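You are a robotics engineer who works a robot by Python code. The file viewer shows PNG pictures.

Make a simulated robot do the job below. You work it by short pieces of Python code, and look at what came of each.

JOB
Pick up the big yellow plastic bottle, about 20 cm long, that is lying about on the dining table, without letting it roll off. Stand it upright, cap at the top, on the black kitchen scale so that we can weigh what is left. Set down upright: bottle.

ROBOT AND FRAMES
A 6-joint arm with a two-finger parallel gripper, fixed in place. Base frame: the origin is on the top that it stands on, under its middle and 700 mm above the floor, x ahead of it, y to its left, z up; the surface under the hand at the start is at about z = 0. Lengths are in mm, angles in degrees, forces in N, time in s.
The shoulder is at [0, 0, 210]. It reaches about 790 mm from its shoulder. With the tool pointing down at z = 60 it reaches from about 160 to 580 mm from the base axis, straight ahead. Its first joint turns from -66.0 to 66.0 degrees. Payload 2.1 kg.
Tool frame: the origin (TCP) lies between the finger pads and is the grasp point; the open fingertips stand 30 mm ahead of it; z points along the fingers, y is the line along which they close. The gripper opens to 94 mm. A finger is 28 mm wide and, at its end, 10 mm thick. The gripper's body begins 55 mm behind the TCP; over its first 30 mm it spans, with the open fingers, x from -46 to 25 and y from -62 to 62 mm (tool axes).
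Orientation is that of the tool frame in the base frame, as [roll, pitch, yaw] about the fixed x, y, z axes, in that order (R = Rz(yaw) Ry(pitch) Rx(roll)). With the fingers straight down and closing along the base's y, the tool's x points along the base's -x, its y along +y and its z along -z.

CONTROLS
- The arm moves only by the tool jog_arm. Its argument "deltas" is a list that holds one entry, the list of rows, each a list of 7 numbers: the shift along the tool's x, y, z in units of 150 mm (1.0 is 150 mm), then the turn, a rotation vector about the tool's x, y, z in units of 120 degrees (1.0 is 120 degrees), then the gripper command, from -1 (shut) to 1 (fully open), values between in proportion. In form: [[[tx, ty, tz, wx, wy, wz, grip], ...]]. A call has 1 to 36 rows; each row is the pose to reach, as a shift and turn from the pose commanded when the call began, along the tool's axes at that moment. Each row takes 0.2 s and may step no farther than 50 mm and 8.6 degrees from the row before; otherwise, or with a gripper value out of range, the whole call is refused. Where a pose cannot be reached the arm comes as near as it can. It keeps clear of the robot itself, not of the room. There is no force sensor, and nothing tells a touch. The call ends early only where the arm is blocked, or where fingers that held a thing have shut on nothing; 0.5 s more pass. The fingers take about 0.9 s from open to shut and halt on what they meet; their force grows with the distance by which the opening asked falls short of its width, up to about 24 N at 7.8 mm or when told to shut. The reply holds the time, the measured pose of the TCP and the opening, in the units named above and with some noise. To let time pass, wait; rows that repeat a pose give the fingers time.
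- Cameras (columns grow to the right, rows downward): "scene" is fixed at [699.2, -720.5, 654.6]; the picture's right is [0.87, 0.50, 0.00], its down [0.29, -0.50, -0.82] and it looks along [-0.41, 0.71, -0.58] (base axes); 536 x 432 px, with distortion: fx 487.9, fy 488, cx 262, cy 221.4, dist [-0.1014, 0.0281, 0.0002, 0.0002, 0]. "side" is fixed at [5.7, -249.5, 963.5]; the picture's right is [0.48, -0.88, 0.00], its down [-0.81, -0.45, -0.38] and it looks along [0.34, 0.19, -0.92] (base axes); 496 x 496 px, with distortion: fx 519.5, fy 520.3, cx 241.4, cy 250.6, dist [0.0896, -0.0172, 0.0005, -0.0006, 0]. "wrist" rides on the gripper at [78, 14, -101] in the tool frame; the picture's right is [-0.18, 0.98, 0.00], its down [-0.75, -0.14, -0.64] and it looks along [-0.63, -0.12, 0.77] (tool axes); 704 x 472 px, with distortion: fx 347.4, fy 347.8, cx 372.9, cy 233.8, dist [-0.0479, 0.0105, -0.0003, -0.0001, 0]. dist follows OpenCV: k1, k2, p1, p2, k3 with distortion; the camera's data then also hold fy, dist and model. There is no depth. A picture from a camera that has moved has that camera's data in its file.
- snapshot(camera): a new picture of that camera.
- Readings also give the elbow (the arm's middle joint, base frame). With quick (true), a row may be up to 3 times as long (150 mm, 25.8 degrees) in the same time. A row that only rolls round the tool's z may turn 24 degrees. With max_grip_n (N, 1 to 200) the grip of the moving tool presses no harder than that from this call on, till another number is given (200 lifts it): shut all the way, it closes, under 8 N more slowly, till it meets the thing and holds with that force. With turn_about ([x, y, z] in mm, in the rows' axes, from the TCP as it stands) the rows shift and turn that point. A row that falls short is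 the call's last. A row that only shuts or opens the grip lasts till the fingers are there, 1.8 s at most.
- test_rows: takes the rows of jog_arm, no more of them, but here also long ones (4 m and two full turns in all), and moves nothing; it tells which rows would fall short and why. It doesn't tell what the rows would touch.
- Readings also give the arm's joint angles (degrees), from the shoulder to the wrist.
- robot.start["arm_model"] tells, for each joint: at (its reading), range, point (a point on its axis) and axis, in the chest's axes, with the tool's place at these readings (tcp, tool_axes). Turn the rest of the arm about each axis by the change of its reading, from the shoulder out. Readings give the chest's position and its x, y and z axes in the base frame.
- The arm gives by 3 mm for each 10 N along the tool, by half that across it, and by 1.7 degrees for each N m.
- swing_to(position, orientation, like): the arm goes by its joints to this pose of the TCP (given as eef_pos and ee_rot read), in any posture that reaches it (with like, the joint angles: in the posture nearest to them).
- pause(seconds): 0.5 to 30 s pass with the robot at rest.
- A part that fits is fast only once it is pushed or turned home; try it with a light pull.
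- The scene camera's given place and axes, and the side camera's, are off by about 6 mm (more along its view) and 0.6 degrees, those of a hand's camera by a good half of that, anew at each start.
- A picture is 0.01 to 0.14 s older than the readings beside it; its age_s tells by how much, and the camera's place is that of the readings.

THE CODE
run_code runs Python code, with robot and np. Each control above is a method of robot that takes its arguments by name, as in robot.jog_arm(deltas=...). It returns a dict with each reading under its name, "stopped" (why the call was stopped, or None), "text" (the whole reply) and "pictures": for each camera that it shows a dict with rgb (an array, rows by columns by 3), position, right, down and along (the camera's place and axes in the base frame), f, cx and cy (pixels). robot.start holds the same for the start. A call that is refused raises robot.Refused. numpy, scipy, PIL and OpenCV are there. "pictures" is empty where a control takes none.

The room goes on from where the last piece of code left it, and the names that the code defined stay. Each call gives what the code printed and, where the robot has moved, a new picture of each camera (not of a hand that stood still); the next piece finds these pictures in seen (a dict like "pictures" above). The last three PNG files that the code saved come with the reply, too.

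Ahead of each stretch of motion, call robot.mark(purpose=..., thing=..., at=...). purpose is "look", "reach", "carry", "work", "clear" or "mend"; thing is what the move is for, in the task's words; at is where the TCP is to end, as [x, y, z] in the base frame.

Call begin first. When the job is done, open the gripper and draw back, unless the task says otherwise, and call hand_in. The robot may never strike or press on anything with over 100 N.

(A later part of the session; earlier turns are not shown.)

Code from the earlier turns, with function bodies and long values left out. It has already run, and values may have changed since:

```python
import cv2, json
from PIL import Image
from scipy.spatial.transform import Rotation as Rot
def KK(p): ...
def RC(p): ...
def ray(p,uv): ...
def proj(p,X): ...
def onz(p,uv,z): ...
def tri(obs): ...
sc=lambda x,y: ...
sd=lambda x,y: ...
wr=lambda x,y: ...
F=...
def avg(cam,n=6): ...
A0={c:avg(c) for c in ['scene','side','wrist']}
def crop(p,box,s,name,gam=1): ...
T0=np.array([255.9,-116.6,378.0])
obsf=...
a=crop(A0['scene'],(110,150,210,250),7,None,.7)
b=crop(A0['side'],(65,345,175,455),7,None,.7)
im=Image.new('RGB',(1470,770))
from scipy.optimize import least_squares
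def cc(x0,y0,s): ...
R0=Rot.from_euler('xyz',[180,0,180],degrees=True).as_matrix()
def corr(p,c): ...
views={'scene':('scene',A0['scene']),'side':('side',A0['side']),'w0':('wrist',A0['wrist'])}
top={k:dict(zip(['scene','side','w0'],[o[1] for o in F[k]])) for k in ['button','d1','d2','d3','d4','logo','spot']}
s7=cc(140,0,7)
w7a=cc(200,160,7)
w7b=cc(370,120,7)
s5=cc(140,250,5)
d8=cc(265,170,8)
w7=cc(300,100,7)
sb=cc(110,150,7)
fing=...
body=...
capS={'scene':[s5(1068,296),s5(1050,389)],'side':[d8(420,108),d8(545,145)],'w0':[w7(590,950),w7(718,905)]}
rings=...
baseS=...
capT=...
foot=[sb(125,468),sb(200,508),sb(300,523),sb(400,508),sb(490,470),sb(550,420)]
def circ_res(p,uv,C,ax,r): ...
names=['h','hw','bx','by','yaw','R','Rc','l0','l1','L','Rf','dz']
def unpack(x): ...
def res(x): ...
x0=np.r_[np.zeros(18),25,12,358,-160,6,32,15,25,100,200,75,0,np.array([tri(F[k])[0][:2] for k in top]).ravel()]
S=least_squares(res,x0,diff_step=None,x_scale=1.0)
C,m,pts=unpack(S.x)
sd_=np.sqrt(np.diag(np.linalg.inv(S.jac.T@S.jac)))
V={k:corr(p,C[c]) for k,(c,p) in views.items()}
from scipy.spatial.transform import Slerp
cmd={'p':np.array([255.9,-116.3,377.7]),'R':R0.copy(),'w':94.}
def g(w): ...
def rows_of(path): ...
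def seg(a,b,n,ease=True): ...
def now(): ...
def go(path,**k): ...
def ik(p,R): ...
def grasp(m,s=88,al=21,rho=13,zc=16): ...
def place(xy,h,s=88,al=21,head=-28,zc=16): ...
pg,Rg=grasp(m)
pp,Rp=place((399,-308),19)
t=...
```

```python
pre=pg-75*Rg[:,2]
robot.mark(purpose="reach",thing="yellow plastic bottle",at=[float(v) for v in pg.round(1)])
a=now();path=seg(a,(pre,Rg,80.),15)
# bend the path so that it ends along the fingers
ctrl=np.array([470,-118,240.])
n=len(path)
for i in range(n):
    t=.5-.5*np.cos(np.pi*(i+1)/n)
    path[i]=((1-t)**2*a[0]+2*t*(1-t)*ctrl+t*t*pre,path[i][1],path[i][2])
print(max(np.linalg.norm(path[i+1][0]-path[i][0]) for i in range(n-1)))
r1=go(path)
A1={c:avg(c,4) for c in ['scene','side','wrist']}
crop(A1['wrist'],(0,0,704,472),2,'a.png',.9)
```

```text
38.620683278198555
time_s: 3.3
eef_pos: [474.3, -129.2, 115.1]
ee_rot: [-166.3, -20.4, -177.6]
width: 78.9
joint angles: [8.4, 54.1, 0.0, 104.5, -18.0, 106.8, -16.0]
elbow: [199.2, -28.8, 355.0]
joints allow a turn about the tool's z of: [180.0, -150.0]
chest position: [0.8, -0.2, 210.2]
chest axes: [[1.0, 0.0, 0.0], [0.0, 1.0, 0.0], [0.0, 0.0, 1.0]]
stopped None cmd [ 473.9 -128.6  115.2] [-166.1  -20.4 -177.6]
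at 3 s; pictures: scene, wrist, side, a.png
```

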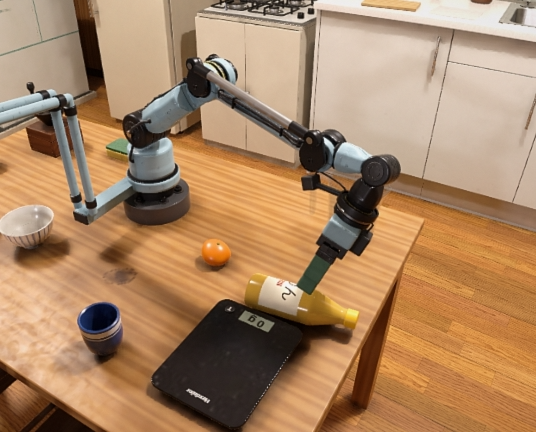

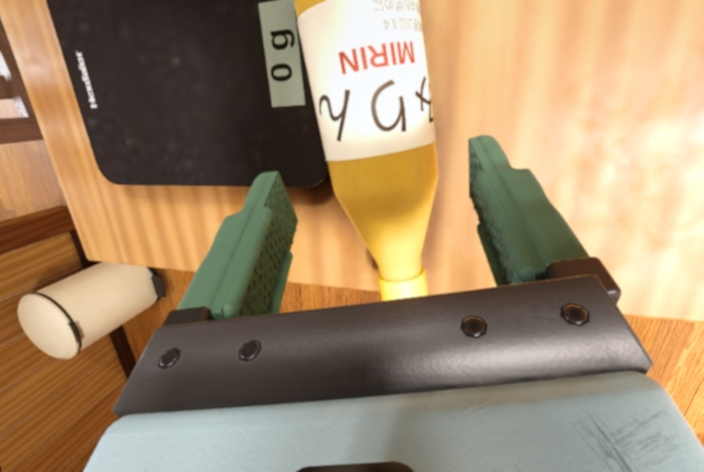

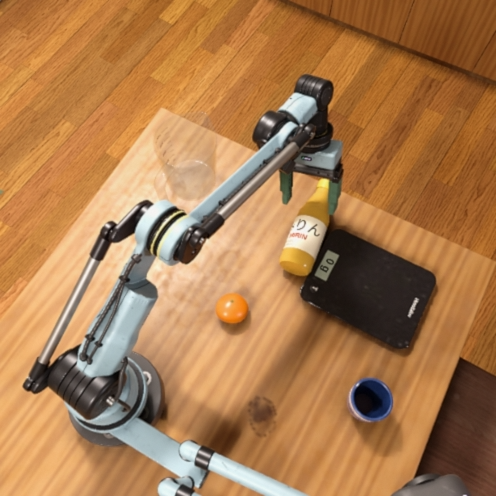

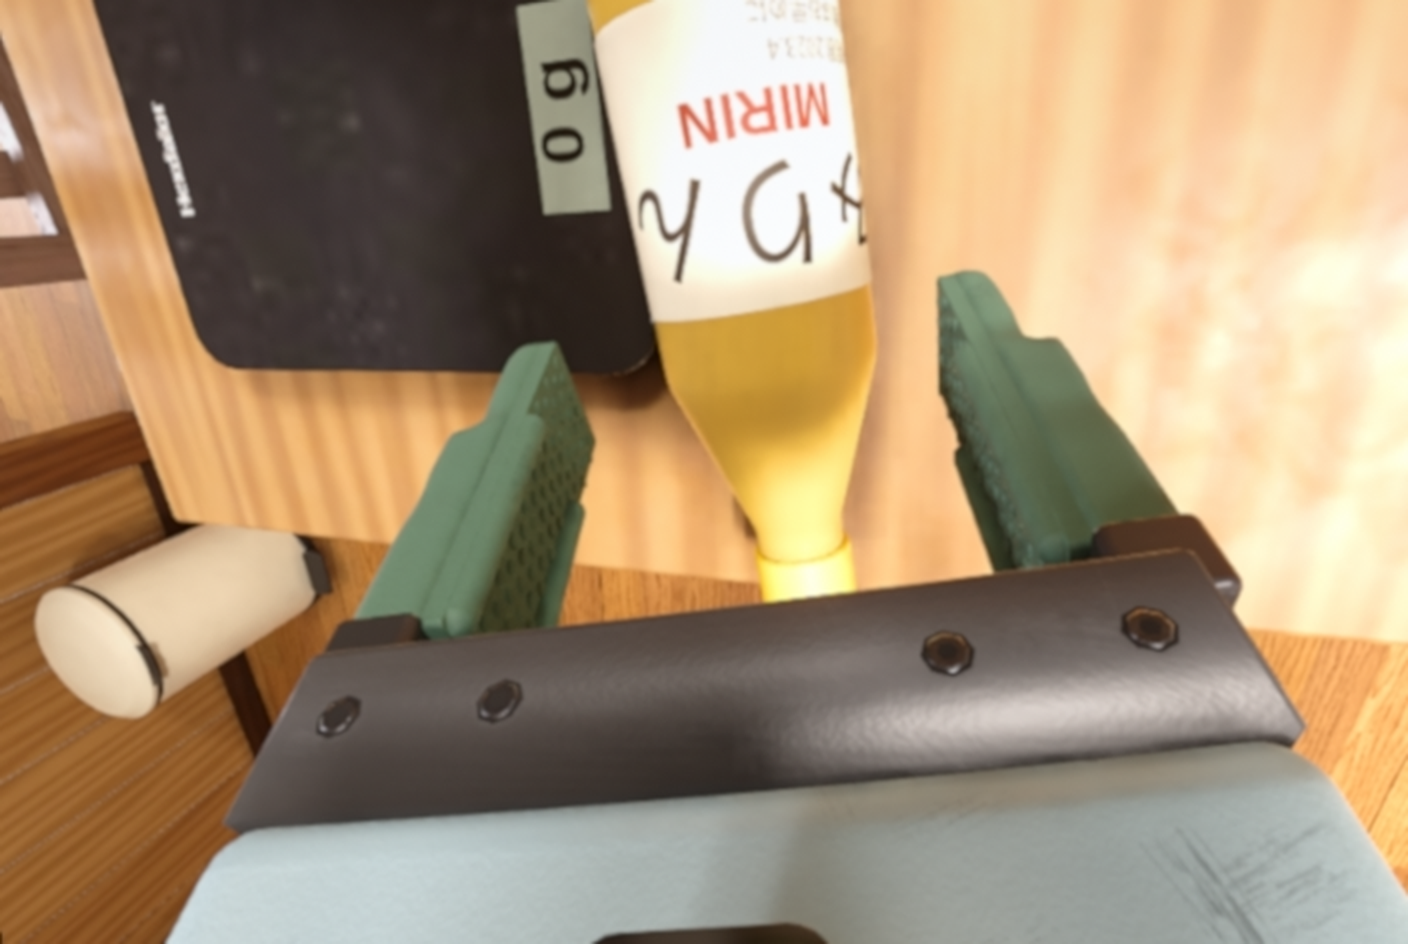

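```python
w2=cc(0,0,2)
views['w1']=('wrist',A1['wrist'])
W1=corr(A1['wrist'],C['wrist'])
new={'d2':w2(610,210),'d3':w2(544,214),'d4':w2(517,6),'logo':w2(173,160),'spot':w2(349,121)}
for k,uv in new.items():
    print(k,uv,proj(W1,[*pts[list(top).index(k)],m['h']]).round(1)); top[k]['w1']=uv
body['w1']=[w2(594,38),w2(622,180),w2(651,320),w2(843,20),w2(857,150),w2(871,284)]
capS['w1']=[w2(759,575),w2(854,570)]
rings['l1']['w1']=[w2(680,321),w2(760,311),w2(840,294)]
rings['l0']['w1']=[w2(605,26),w2(640,5)]
S=least_squares(res,S.x)
C,m,pts=unpack(S.x);sd_=np.sqrt(np.diag(np.linalg.inv(S.jac.T@S.jac)))
print(S.cost,len(S.fun));print({k:v.round(2) for k,v in C.items()});print({k:(round(float(v),1),round(float(s),1)) for (k,v),s in zip(m.items(),sd_[18:])});print(dict(zip(top,pts.round(1).tolist())))
print(grasp(m)[0]-pg)
from PIL import ImageDraw
def over(p,c,box,s,X,name=None,gam=.7):
    im=crop(p,box,s,None,gam);d=ImageDraw.Draw(im)
    for u in proj(corr(p,C[c]),X):
        x,y=(u[0]+.5-box[0])*s,(u[1]+.5-box[1])*s;d.ellipse([x-2,y-2,x+2,y+2],fill=(255,0,0))
    if name: im.save(name)
    return im
def tips(w): return np.array([cmd['p']+cmd['R']@[sx*13,sy*(w/2+t),30] for sx in(-1,1) for sy in(-1,1) for t in(0,10)])
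over(A1['scene'],'scene',(270,200,390,320),7,tips(79),'a.png');over(A1['side'],'side',(260,140,360,240),8,tips(79),'b.png')
```

```text
d2 (304.5, 104.5) [[302.7 102.2]]
d3 (271.5, 106.5) [[268.7 105.3]]
d4 (258.0, 2.5) [[253.9  -1.5]]
logo (86.0, 79.5) [[81.2 77. ]]
spot (174.0, 60.0) [[170.4  57.5]]
49.82701691113509 171
{'scene': array([-1.89,  0.31, -0.62, -0.38,  0.38, -0.33]), 'side': array([-3.19,  1.49, -1.99,  0.01, -0.14,  0.02]), 'wrist': array([-3.15, -0.16, -1.22, -0.1 ,  0.25, -0.11])}
{'h': (17.4, 0.5), 'hw': (13.3, 0.3), 'bx': (357.0, 0.7), 'by': (-162.5, 0.5), 'yaw': (7.5, 0.2), 'R': (32.4, 0.2), 'Rc': (16.0, 0.3), 'l0': (29.1, 0.6), 'l1': (101.6, 0.7), 'L': (201.6, 0.8), 'Rf': (78.0, 1.3), 'dz': (-1.0, 0.4)}
{'button': [345.4, -213.7], 'd1': [370.0, -202.3], 'd2': [430.8, -202.1], 'd3': [431.0, -226.6], 'd4': [370.3, -226.7], 'logo': [401.6, -390.0], 'spot': [396.2, -299.0]}
[ 0.2262274   0.65747636 -0.0409575 ]
at 3 s; pictures: a.png, b.png
```

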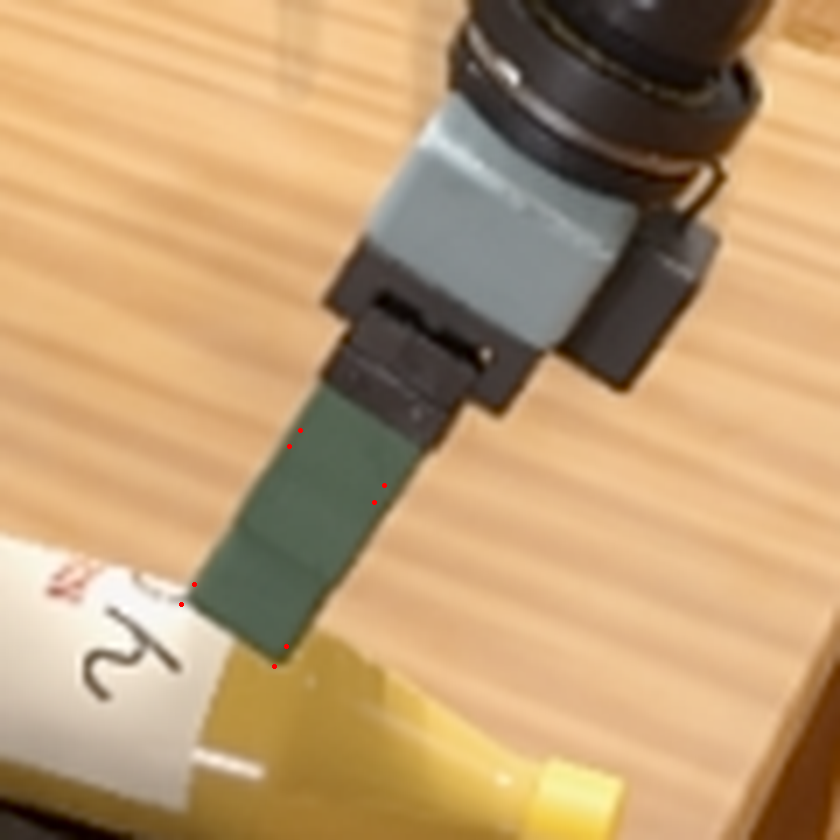

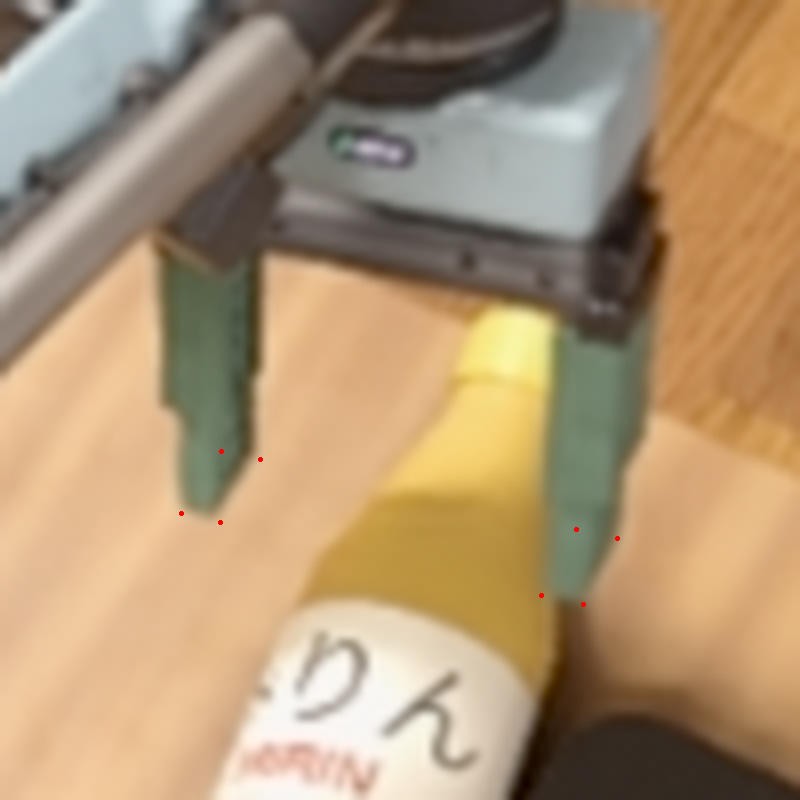

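```python
pg2=pg+[0.2,0.8,-0.6]
path=seg(now(),(pg2,Rg,80.),7)+[(pg2,Rg,0.)]
r2=go(path)
A2={c:avg(c,3) for c in ['scene','side','wrist']}
crop(A2['scene'],(220,210,400,360),6,'a.png',.7)
```

```text
time_s: 6.3
eef_pos: [449.5, -147.0, 47.3]
ee_rot: [-166.4, -20.4, -177.6]
width: 64.3
joint angles: [10.8, 55.8, 0.0, 120.0, -18.6, 106.0, -18.3]
elbow: [201.6, -37.9, 350.2]
joints allow a turn about the tool's z of: [190.0, -150.0]
chest position: [0.8, -0.2, 210.2]
chest axes: [[1.0, 0.0, 0.0], [0.0, 1.0, 0.0], [0.0, 0.0, 1.0]]
stopped None cmd [ 449.4 -146.9   46.4] [-166.1  -20.4 -177.6]
at 6 s; pictures: scene, wrist, side, a.png
```

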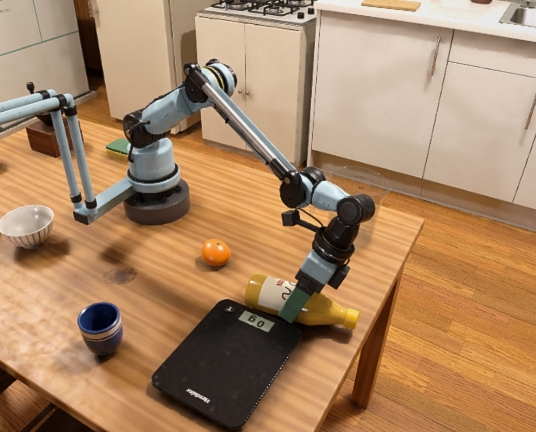

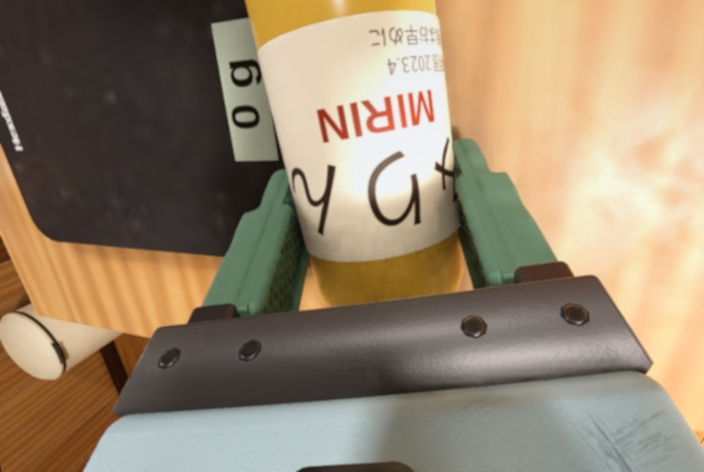

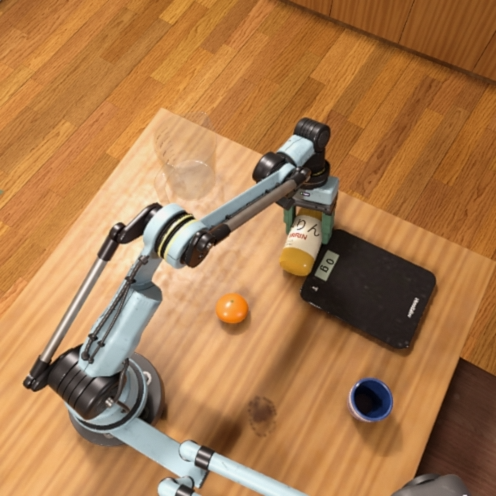

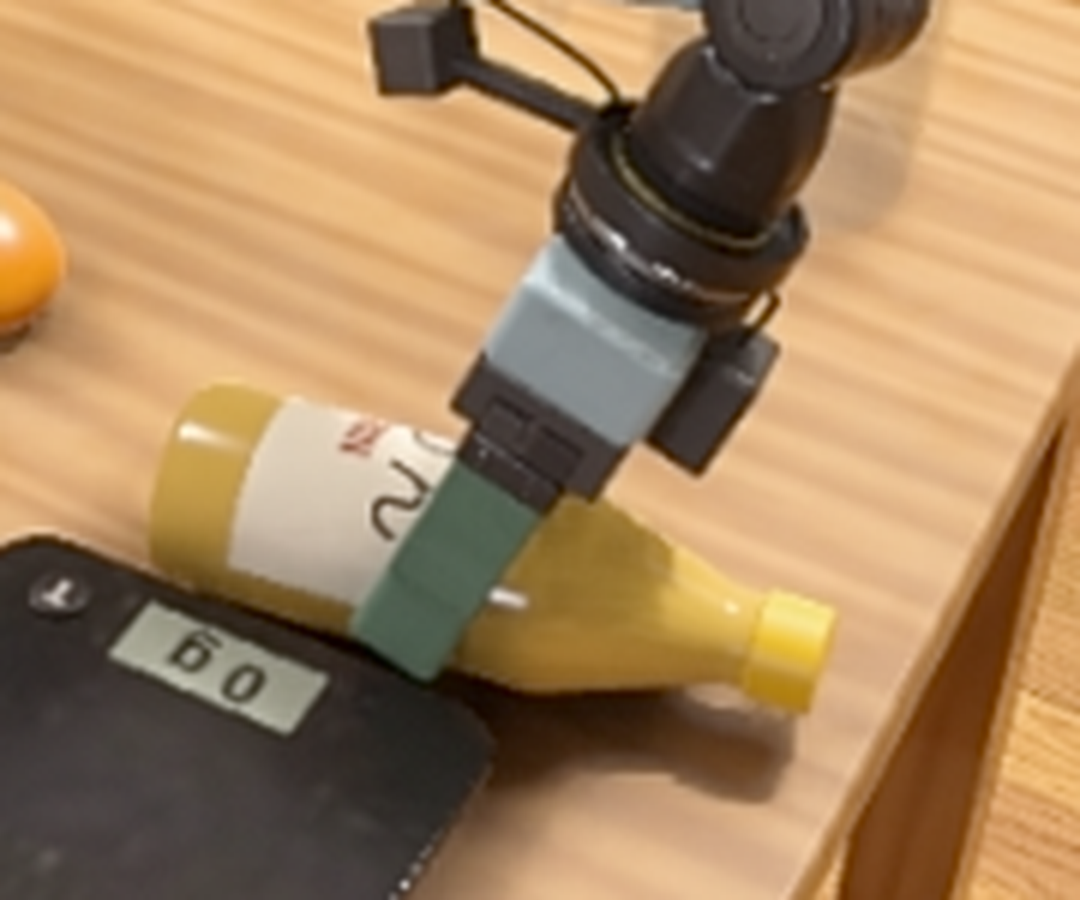

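```python
ax=np.array([np.cos(np.radians(m['yaw'])),np.sin(np.radians(m['yaw'])),0]);B=np.array([m['bx'],m['by'],m['R']-0.5])
bt=Rg.T@(B-pg2);at=Rg.T@ax;print(bt,at)
pp,Rp=place((400,-308),18)
hov=pp+[0,0,28]
a=now();sl=Slerp([0,1],Rot.from_matrix([Rg,Rp]));N=28
print('angle',np.degrees(Rot.from_matrix(Rg.T@Rp).magnitude()))
c1=a[0]+[0,12,150];c2=hov+[10,25,75]
sm=lambda t:.5-.5*np.cos(np.pi*np.clip(t,0,1))
path=[];prev=a
for i in range(1,N+1):
    t=sm(i/N);p=(1-t)**3*a[0]+3*t*(1-t)**2*c1+3*t*t*(1-t)*c2+t**3*hov
    R=sl(sm((i-5)/(N-6))).as_matrix();path.append((p,R,0.))
    b=p+R@bt;u=R@at
    print(i,p.round(),'low',round(b[2]-32.4*np.sqrt(max(0,1-u[2]**2))),'cam',(p+R@[104,14,-112]).round(),ik(p,R),round(np.linalg.norm(p-prev[0])),round(np.degrees(Rot.from_matrix(prev[1].T@R).magnitude()),1));prev=path[-1]
print(robot.test_rows(deltas=[rows_of(path)])['text'])
```

```text
[82.13699362 -0.32226942 47.54422624] [-0.93343057  0.00179222 -0.35875363]
angle 92.15614000802034
1 [ 449. -147.   48.] low 1 cam [ 387. -109.  183.] [ 10.7  55.6 120.  -18.9 106. ] 1 0.0
2 [ 449. -146.   52.] low 5 cam [ 387. -109.  187.] [ 10.7  55.1 119.4 -18.9 106. ] 4 0.0
3 [ 449. -146.   59.] low 12 cam [ 387. -108.  194.] [ 10.6  54.2 118.5 -18.8 106. ] 7 0.0
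4 [ 449. -146.   68.] low 21 cam [ 387. -108.  203.] [ 10.6  53.1 117.2 -18.8 106. ] 9 0.0
5 [ 449. -147.   79.] low 32 cam [ 386. -109.  214.] [ 10.7  51.8 115.5 -18.9 106. ] 11 0.0
6 [ 448. -148.   91.] low 43 cam [ 384. -110.  225.] [ 10.9  50.  113.9 -18.8 105.5] 12 0.5
7 [ 446. -151.  104.] low 54 cam [ 380. -112.  237.] [ 11.3  47.4 112.4 -18.5 104.2] 13 1.4
8 [ 444. -155.  117.] low 64 cam [ 373. -115.  247.] [ 11.9  44.2 111.  -18.1 102. ] 14 2.3
9 [ 442. -160.  131.] low 73 cam [ 364. -119.  256.] [ 12.8  40.4 109.9 -17.5  99. ] 15 3.2
10 [ 439. -167.  143.] low 79 cam [ 353. -125.  263.] [ 14.   36.3 109.1 -16.8  95.2] 15 3.9
11 [ 435. -176.  154.] low 84 cam [ 341. -132.  267.] [ 15.5  31.9 108.5 -15.9  90.8] 15 4.6
12 [ 431. -186.  164.] low 87 cam [ 328. -140.  268.] [ 17.3  27.4 108.4 -14.8  85.7] 15 5.3
13 [ 427. -198.  172.] low 89 cam [ 315. -149.  264.] [ 19.4  23.1 108.8 -13.4  80.1] 15 5.8
14 [ 422. -210.  177.] low 88 cam [ 302. -158.  258.] [ 21.8  18.9 109.7 -11.7  74.2] 14 6.2
15 [ 417. -223.  181.] low 86 cam [ 290. -167.  247.] [ 24.5  15.2 111.3  -9.5  68.1] 14 6.4
16 [ 412. -235.  183.] low 84 cam [ 280. -176.  234.] [ 27.2  12.2 113.6  -6.8  62. ] 13 6.6
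17 [ 408. -247.  182.] low 80 cam [ 272. -185.  218.] [ 30.   10.  116.6  -3.4  56. ] 13 6.6
18 [ 403. -258.  180.] low 76 cam [ 266. -193.  200.] [ 32.8   8.7 120.3   0.5  50.4] 12 6.4
19 [ 400. -268.  177.] low 72 cam [ 262. -200.  182.] [ 35.3   8.5 124.6   5.   45.2] 11 6.2
20 [ 396. -276.  172.] low 68 cam [ 260. -206.  163.] [ 37.5   9.4 129.5   9.9  40.7] 10 5.8
21 [ 394. -283.  167.] low 64 cam [ 260. -210.  145.] [ 39.3  11.3 134.6  15.   36.7] 9 5.3
22 [ 391. -289.  161.] low 60 cam [ 261. -214.  129.] [ 40.8  13.8 139.7  20.1  33.3] 8 4.6
23 [ 390. -293.  155.] low 57 cam [ 263. -217.  114.] [ 41.9  16.8 144.5  24.8  30.6] 7 3.9
24 [ 389. -296.  150.] low 53 cam [ 265. -219.  102.] [ 42.7  19.6 148.5  28.9  28.6] 6 3.2
25 [ 388. -299.  146.] low 51 cam [ 267. -220.   93.] [ 43.2  22.1 151.7  32.2  27.1] 5 2.3
26 [ 387. -300.  143.] low 48 cam [ 268. -221.   87.] [ 43.5  23.9 153.9  34.3  26.2] 4 1.4
27 [ 387. -301.  140.] low 47 cam [ 268. -222.   83.] [ 43.6  24.8 154.8  35.1  26. ] 2 0.5
28 [ 387. -301.  140.] low 46 cam [ 268. -222.   83.] [ 43.7  25.  155.   35.1  26. ] 1 0.0
every row is in reach
at 6 s; pictures: scene, wrist, side
```

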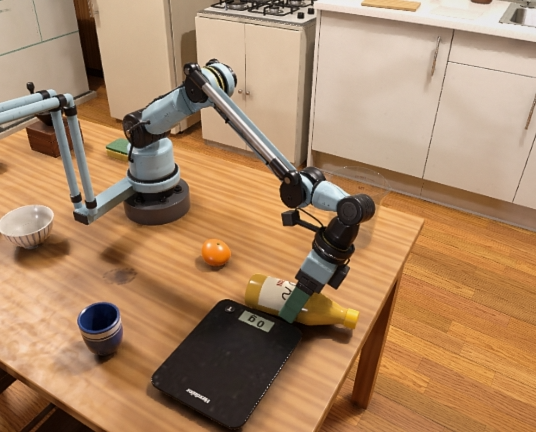

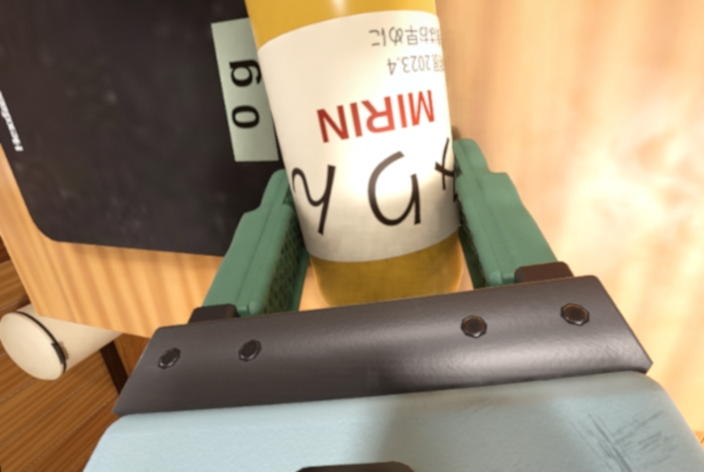

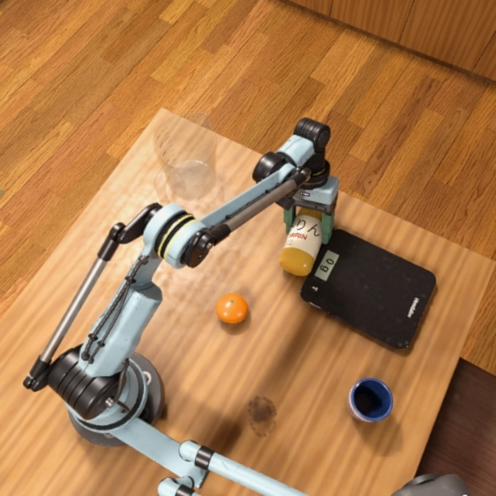

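```python
robot.mark(purpose="carry",thing="yellow plastic bottle onto the black kitchen scale",at=[float(v) for v in pp.round(1)])
r3=go(path)
A3={c:avg(c,4) for c in ['scene','side','wrist']}
def outline(b,u):
    e1=np.cross(u,[1,0.1,0]);e1/=np.linalg.norm(e1);e2=np.cross(u,e1);t=np.linspace(0,2*np.pi,24,endpoint=False)
    return np.vstack([b+u*s+r*(np.outer(np.cos(t),e1)+np.outer(np.sin(t),e2)) for s,r in[(1.5,31),(m['l0'],32.4),(m['l1'],32.4),(m['L'],16)]])
X=outline(cmd['p']+cmd['R']@bt,cmd['R']@at)
over(A3['scene'],'scene',(130,220,310,420),5,X,'a.png');over(A3['side'],'side',(320,190,450,340),7,X,'b.png');over(A3['wrist'],'wrist',(150,0,550,330),3,X,'c.png')
```

```text
time_s: 12.1
eef_pos: [387.8, -299.8, 140.2]
ee_rot: [179.7, 68.9, 151.6]
width: 63.8
joint angles: [43.5, 25.0, 0.0, 155.0, 34.6, 25.9, -37.4]
elbow: [77.5, -70.3, 435.9]
joints allow a turn about the tool's z of: [210.0, -130.0]
chest position: [0.8, -0.2, 210.2]
chest axes: [[1.0, 0.0, -0.0001], [0.0, 1.0, 0.0], [0.0001, 0.0, 1.0]]
stopped None cmd [ 386.8 -301.   139.7] [180.  69. 152.]
at 12 s; pictures: scene, wrist, side, a.png, b.png, c.png
```

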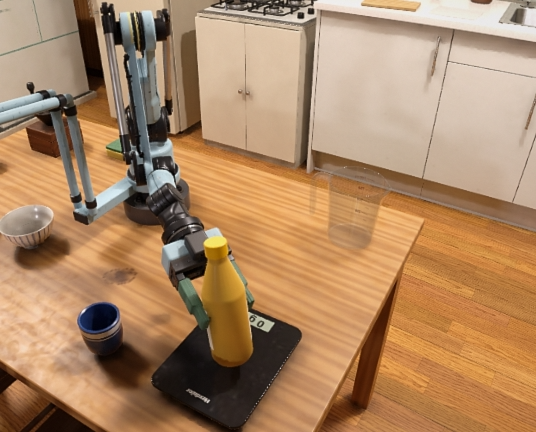

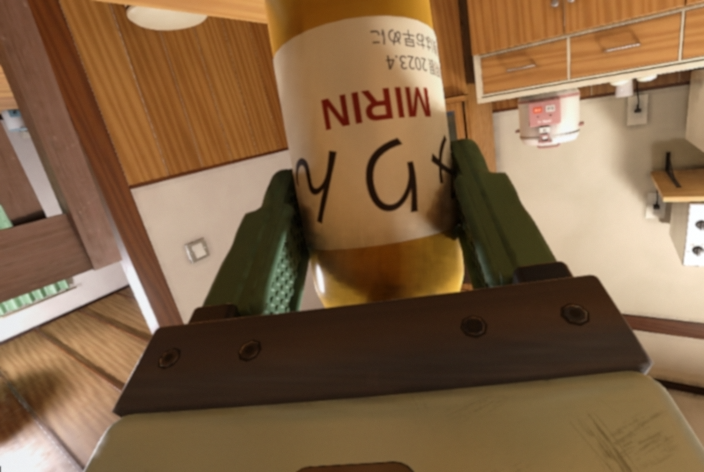

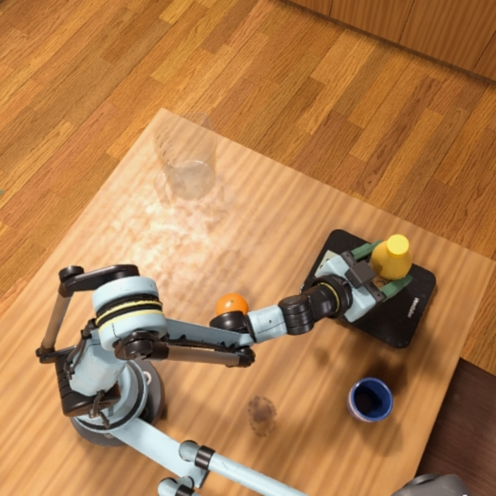

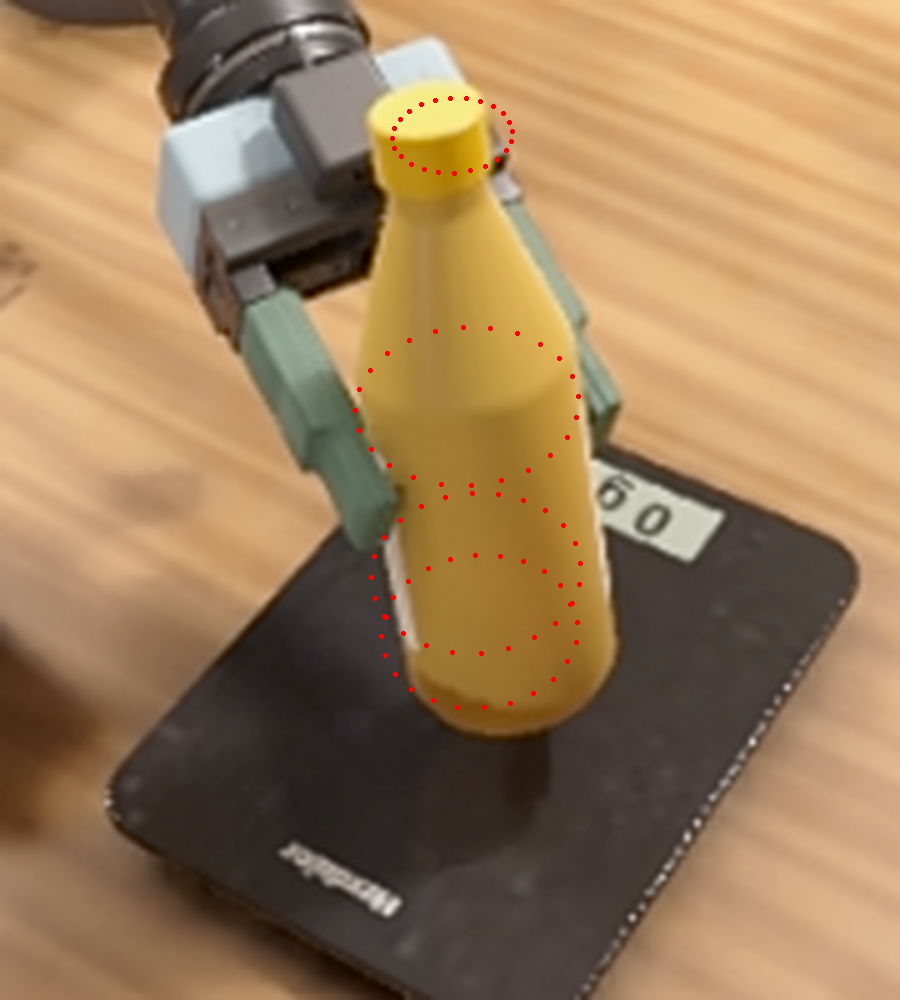

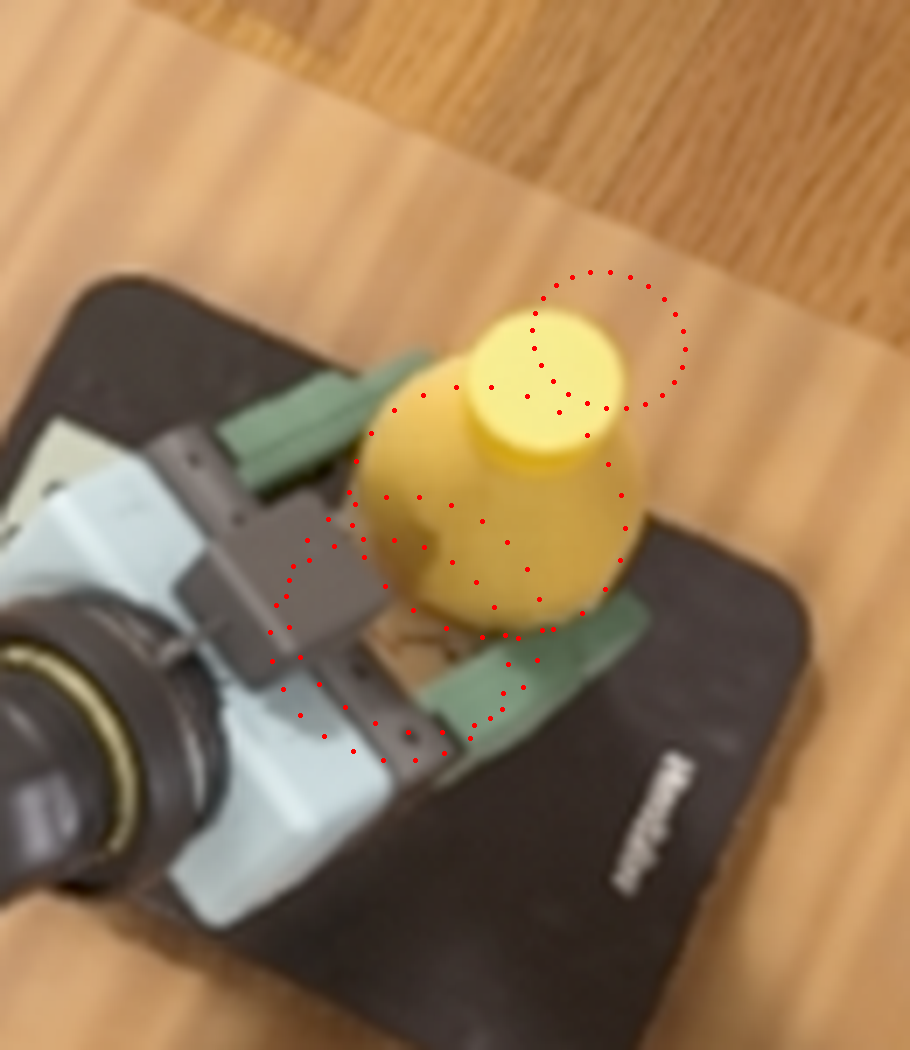

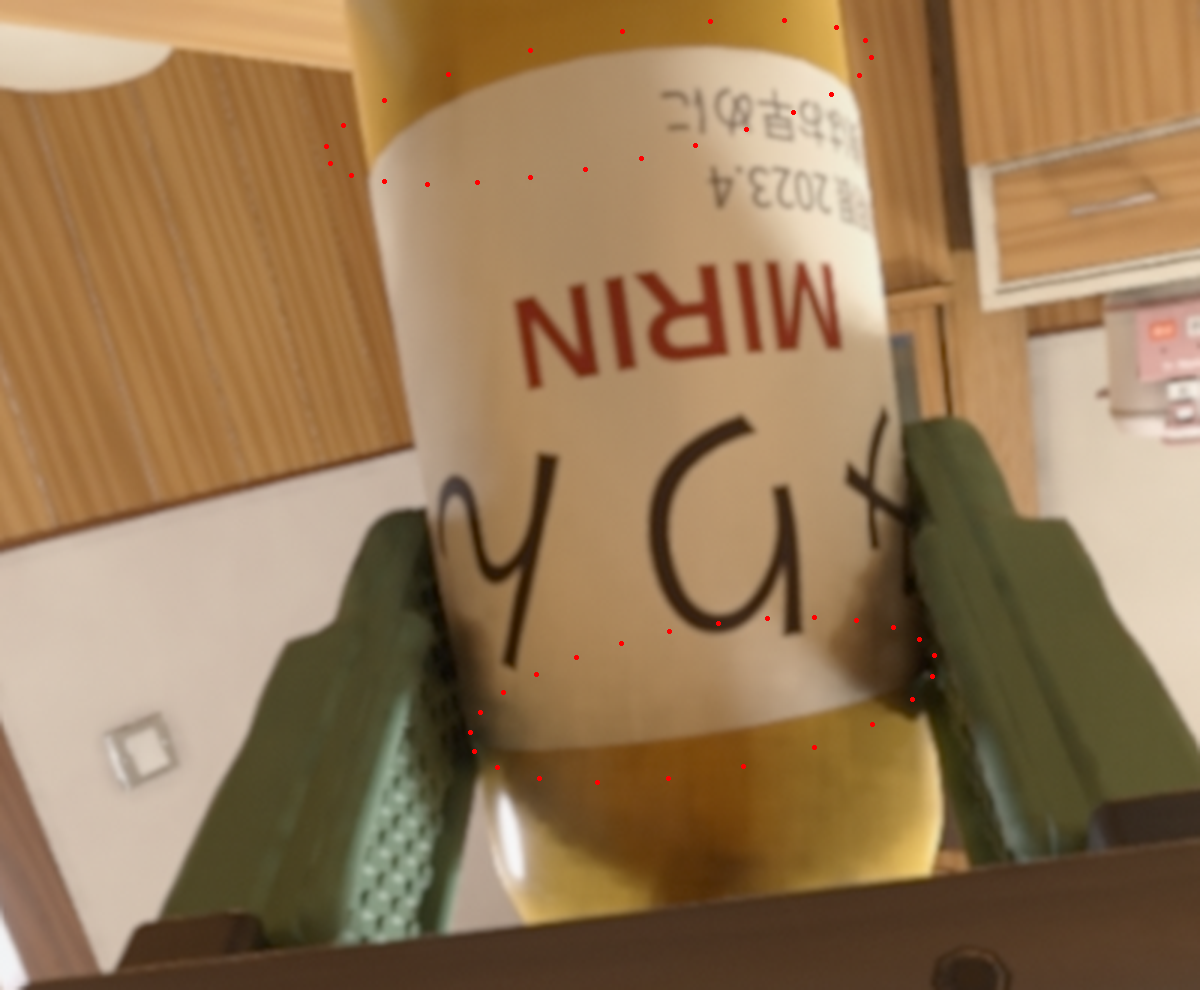

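```python
def fitb(A,body,circ,b0,u0):
    Vv={k:corr(A[k],C[k]) for k in A}
    def rr(x):
        b=x[:3];u=np.array([x[3],x[4],100.]);u/=np.linalg.norm(u);r=[]
        for v,L in body.items():
            for uv in L:
                o,d=ray(Vv[v],uv);n=np.cross(d,u);n/=np.linalg.norm(n);r.append((abs((o-b)@n)-32.4)/.6)
        for v,s,rad,sig,L in circ: r+=list(np.array(circ_res(Vv[v],np.array(L),b+u*s,u,rad))/sig)
        return np.array(r)
    s=least_squares(rr,np.r_[b0,u0[:2]/u0[2]*100]);u=np.array([*s.x[3:],100]);u/=np.linalg.norm(u)
    print('cost',round(s.cost,1),len(s.fun),'base',s.x[:3].round(1),'axis',u.round(3),'tilt',np.degrees(np.arccos(u[2])).round(1));return s.x[:3],u
a5=cc(130,220,5);b7=cc(320,190,7);c3=cc(150,0,3)
bd={'scene':[a5(585,420),a5(600,530),a5(614,630),a5(388,570),a5(406,660)],'wrist':[c3(347,10),c3(372,190),c3(410,420),c3(838,10),c3(864,140),c3(897,370)]}
ci=[('scene',1.5,31,.8,[a5(430,710),a5(500,737),a5(560,724),a5(605,683)]),('scene',m['L'],16,.6,[a5(369,122),a5(425,82),a5(485,108),a5(430,141)]),
('side',m['L'],16,.6,[b7(545,310),b7(625,382),b7(468,380),b7(545,455)]),
('wrist',m['l0'],32.4,1.5,[c3(400,138),c3(520,75),c3(700,45),c3(820,68)]),('wrist',m['l1'],32.4,1.5,[c3(530,751),c3(700,735),c3(860,702)])]
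b0=cmd['p']+cmd['R']@bt+[12,-6,0];u0=np.array([-.13,.07,1])
b3,u3=fitb(A3,bd,ci,b0,u0)
fitb(A3,{'scene':bd['scene']},ci[:3],b0,u0);fitb(A3,{'wrist':bd['wrist']},ci[3:],b0,u0)
print(cmd['R'].T@(b3-cmd['p']),cmd['R'].T@u3, cmd['R'].T@(b3+88*u3-cmd['p']))
```

```text
cost 18.3 30 base [ 418.7 -318.2   49.7] axis [-0.162  0.086  0.983] tilt 10.6
cost 0.7 17 base [ 416.9 -315.1   46.2] axis [-0.153  0.073  0.985] tilt 9.8
cost 1.4 13 base [ 419.6 -319.4   51.5] axis [-0.204  0.117  0.972] tilt 13.6
[71.02504091 -0.28300093 66.06916976] [-8.51984916e-01 -7.05713722e-04 -5.23565856e-01] [-3.94963168 -0.34510374 19.99537446]
at 12 s; pictures: none, as the robot has not moved
```

```python
def gray(p):
    a=np.asarray(p['rgb'],np.float32)[:,:,1]+5;a=np.log(a);a=a-cv2.GaussianBlur(a,(0,0),7);a=cv2.GaussianBlur(a,(0,0),.8);return (128+a*130).clip(0,255).astype(np.uint8)
g2,g3=gray(A2['wrist']),gray(A3['wrist'])
mask=np.zeros_like(g2);cv2.fillPoly(mask,[np.array([[365,28],[432,24],[442,215],[312,240],[300,110]])],255)
p2=cv2.goodFeaturesToTrack(g2,60,.02,6,mask=mask)
p3,stt,e=cv2.calcOpticalFlowPyrLK(g2,g3,p2,None,winSize=(17,17),maxLevel=2)
pb,_,_=cv2.calcOpticalFlowPyrLK(g3,g2,p3,None,winSize=(17,17),maxLevel=2)
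ok=np.linalg.norm(pb-p2,axis=2)[:,0]<.6;p2=p2[ok,0];p3=p3[ok,0]
W2=corr(A2['wrist'],C['wrist']);W3=corr(A3['wrist'],C['wrist'])
Q=[]
for uv in p2:
    o,d=ray(W2,uv);oo=o-B;oo_=oo-ax*(oo@ax);d_=d-ax*(d@ax)
    t=min(np.roots([d_@d_,2*oo_@d_,oo_@oo_-32.4**2]).real);Q.append(RC(W2)@(t*d))
Q=np.array(Q);Qw=Q@RC(W3)+W3['position']
bw=RC(W3).T@RC(W2)@(B-W2['position'])+W3['position'];uw=RC(W3).T@RC(W2)@ax;cw=bw+88*uw
def rr(x):
    Rr=Rot.from_rotvec(np.radians(x[0])*Rp[:,1]).as_matrix()
    return (proj(W3,(Qw-cw)@Rr.T+cw+x[1:4])-p3).ravel()
s=least_squares(rr,[-8,0,0,0],loss='soft_l1',f_scale=.5)
Rr=Rot.from_rotvec(np.radians(s.x[0])*Rp[:,1]).as_matrix()
print(len(Q),s.x,np.median(abs(s.fun)),Rr@(bw-cw)+cw+s.x[1:4],Rr@uw)
```

```text
42 [-11.41507713   2.67110237  -1.70334075   2.18090396] 0.25446521684222034 [ 418.37953214 -318.74951652   50.13847584] [-0.16863001  0.09294677  0.98128733]
at 12 s; pictures: none, as the robot has not moved
```

```python
bt3=cmd['R'].T@(b3-cmd['p']);at3=cmd['R'].T@u3
Rp2=Rot.from_rotvec(np.radians(10.6)*Rp[:,1]).as_matrix()@Rp
bF=np.array([402,-309,17.6]);pF=bF-Rp2@bt3
print(pF,Rp2@at3,ik(pF,Rp2))
sl=Slerp([0,1],Rot.from_matrix([Rp,Rp2]));N=11;path=[]
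for i in range(1,N+1):
    t1=sm(i/7);t2=sm(i/N);R=sl(t1).as_matrix()
    b=np.r_[b3[:2]+(bF[:2]-b3[:2])*t1,b3[2]+(bF[2]-b3[2])*t2];path.append((b-R@bt3,R,0.))
robot.mark(purpose="carry",thing="yellow plastic bottle onto the black kitchen scale",at=[float(v) for v in pF.round(1)])
r4=go(path)
A4={c:avg(c,4) for c in ['scene','side','wrist']}
X=outline(bF,np.array([0,0,1.]))
over(A4['scene'],'scene',(130,220,310,420),5,X,'a.png');over(A4['side'],'side',(310,190,440,340),7,X,'b.png')
```

```text
[ 385.30673082 -299.80351295  112.71325412] [ 1.03933764e-04 -8.54532788e-04  9.99999629e-01] [ 42.9  25.4 151.9  22.7  34.6]
time_s: 14.6
eef_pos: [385.5, -299.9, 112.9]
ee_rot: [179.9, 58.4, 151.9]
width: 63.8
joint angles: [42.9, 25.5, 0.0, 151.9, 22.7, 34.5, -26.9]
elbow: [78.8, -72.8, 438.0]
joints allow a turn about the tool's z of: [200.0, -140.0]
chest position: [0.8, -0.2, 210.2]
chest axes: [[1.0, 0.0, 0.0], [0.0, 1.0, 0.0], [0.0, 0.0, 1.0]]
stopped None cmd [ 385.3 -299.8  112.7] [180.   58.4 152. ]
at 15 s; pictures: scene, wrist, side, a.png, b.png
```

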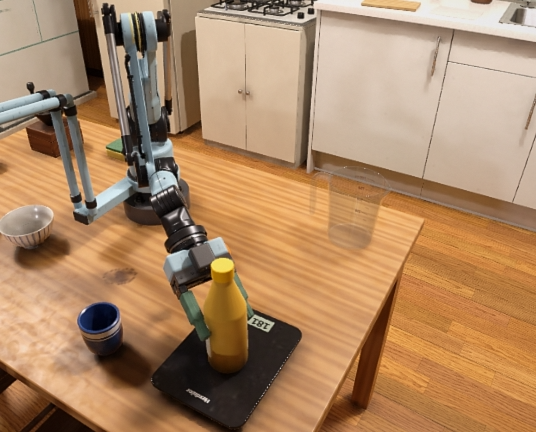

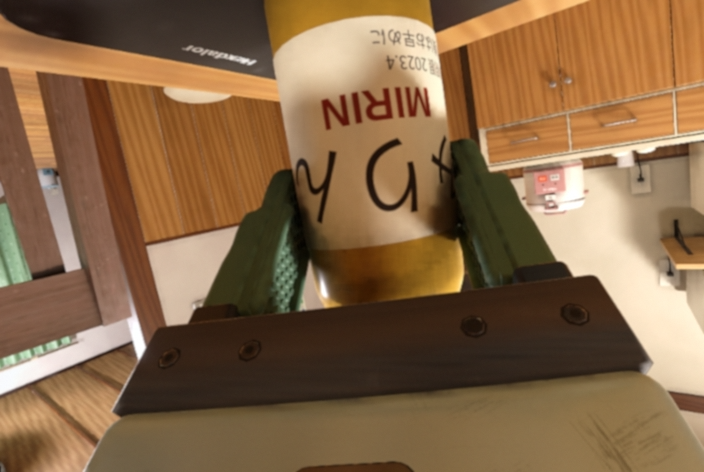

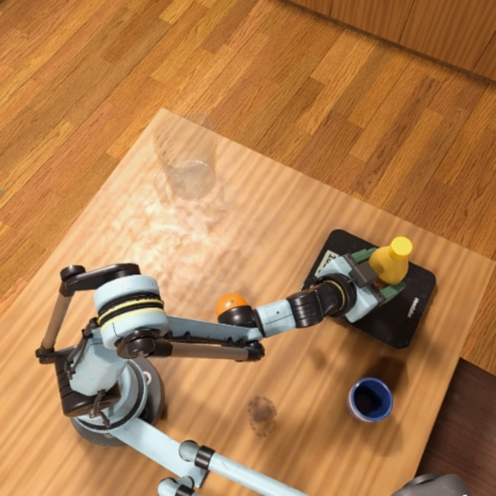

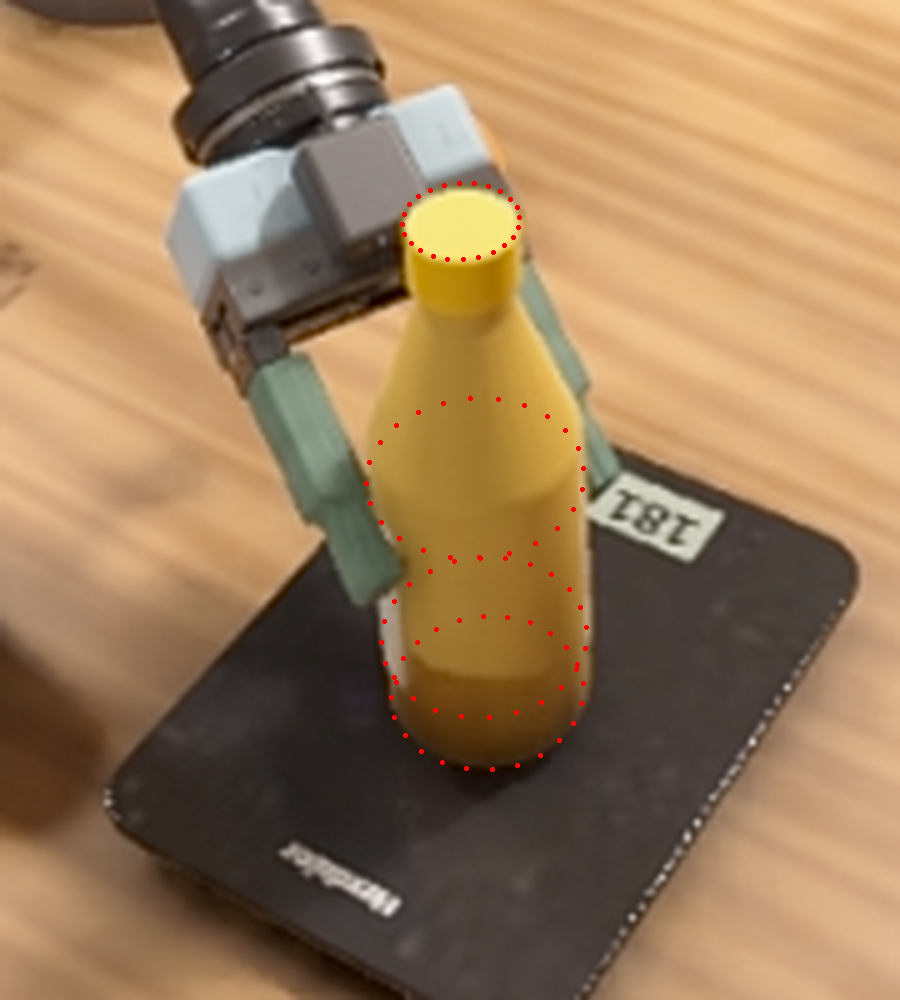

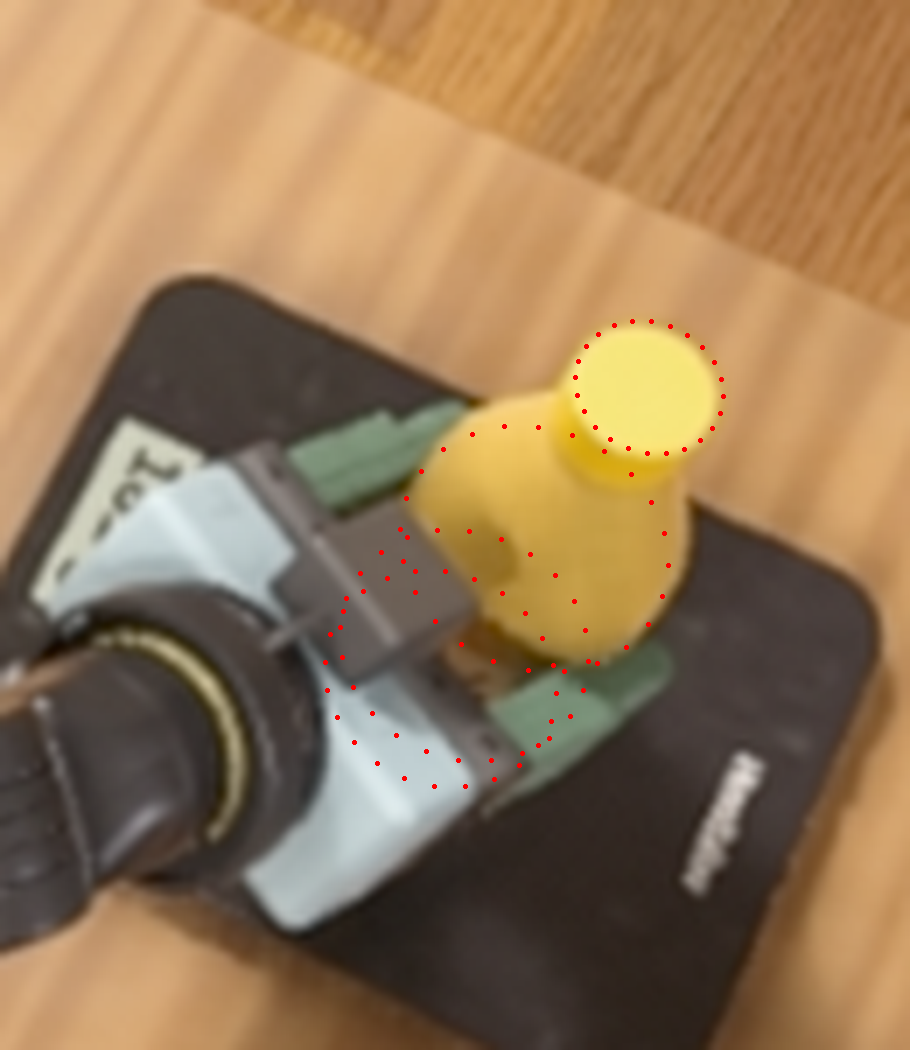

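```python
a=now();pe=a[0]-115*Rp2[:,2]+[0,0,45]
Re=Rot.from_rotvec(np.radians(14)*Rp2[:,1]).as_matrix()@Rp2
path=[(a[0],a[1],94.)]+seg((a[0],a[1],94.),(pe,Re,94.),9)
print(pe,ik(pe,Re))
t=robot.test_rows(deltas=[rows_of(path)])['text'];print(t)
if 'every row is in reach' in t:
    robot.mark(purpose="clear",thing="yellow plastic bottle",at=[float(v) for v in pe.round(1)])
    r5=go(path)
    A5={c:avg(c,4) for c in ['scene','side']}
    over(A5['scene'],'scene',(130,220,310,420),5,X,'a.png');over(A5['side'],'side',(290,190,440,360),6,X,'b.png')
```

```text
[ 298.8232525  -253.81943184  217.9716333 ] [ 46.8 -17.  111.4  17.5  48.5]
every row is in reach
time_s: 17.6
eef_pos: [299.3, -252.8, 218.2]
ee_rot: [-179.6, 44.3, 152.1]
width: 93.7
joint angles: [46.7, -17.1, 0.0, 111.3, 17.2, 48.5, -25.2]
elbow: [-53.7, 54.0, 450.4]
joints allow a turn about the tool's z of: [190.0, -140.0]
chest position: [0.8, -0.2, 210.2]
chest axes: [[1.0, 0.0, 0.0], [0.0, 1.0, 0.0], [0.0, 0.0, 1.0]]
stopped None cmd [ 298.8 -253.8  218. ] [180.   44.4 152. ]
at 18 s; pictures: scene, wrist, side, a.png, b.png
```

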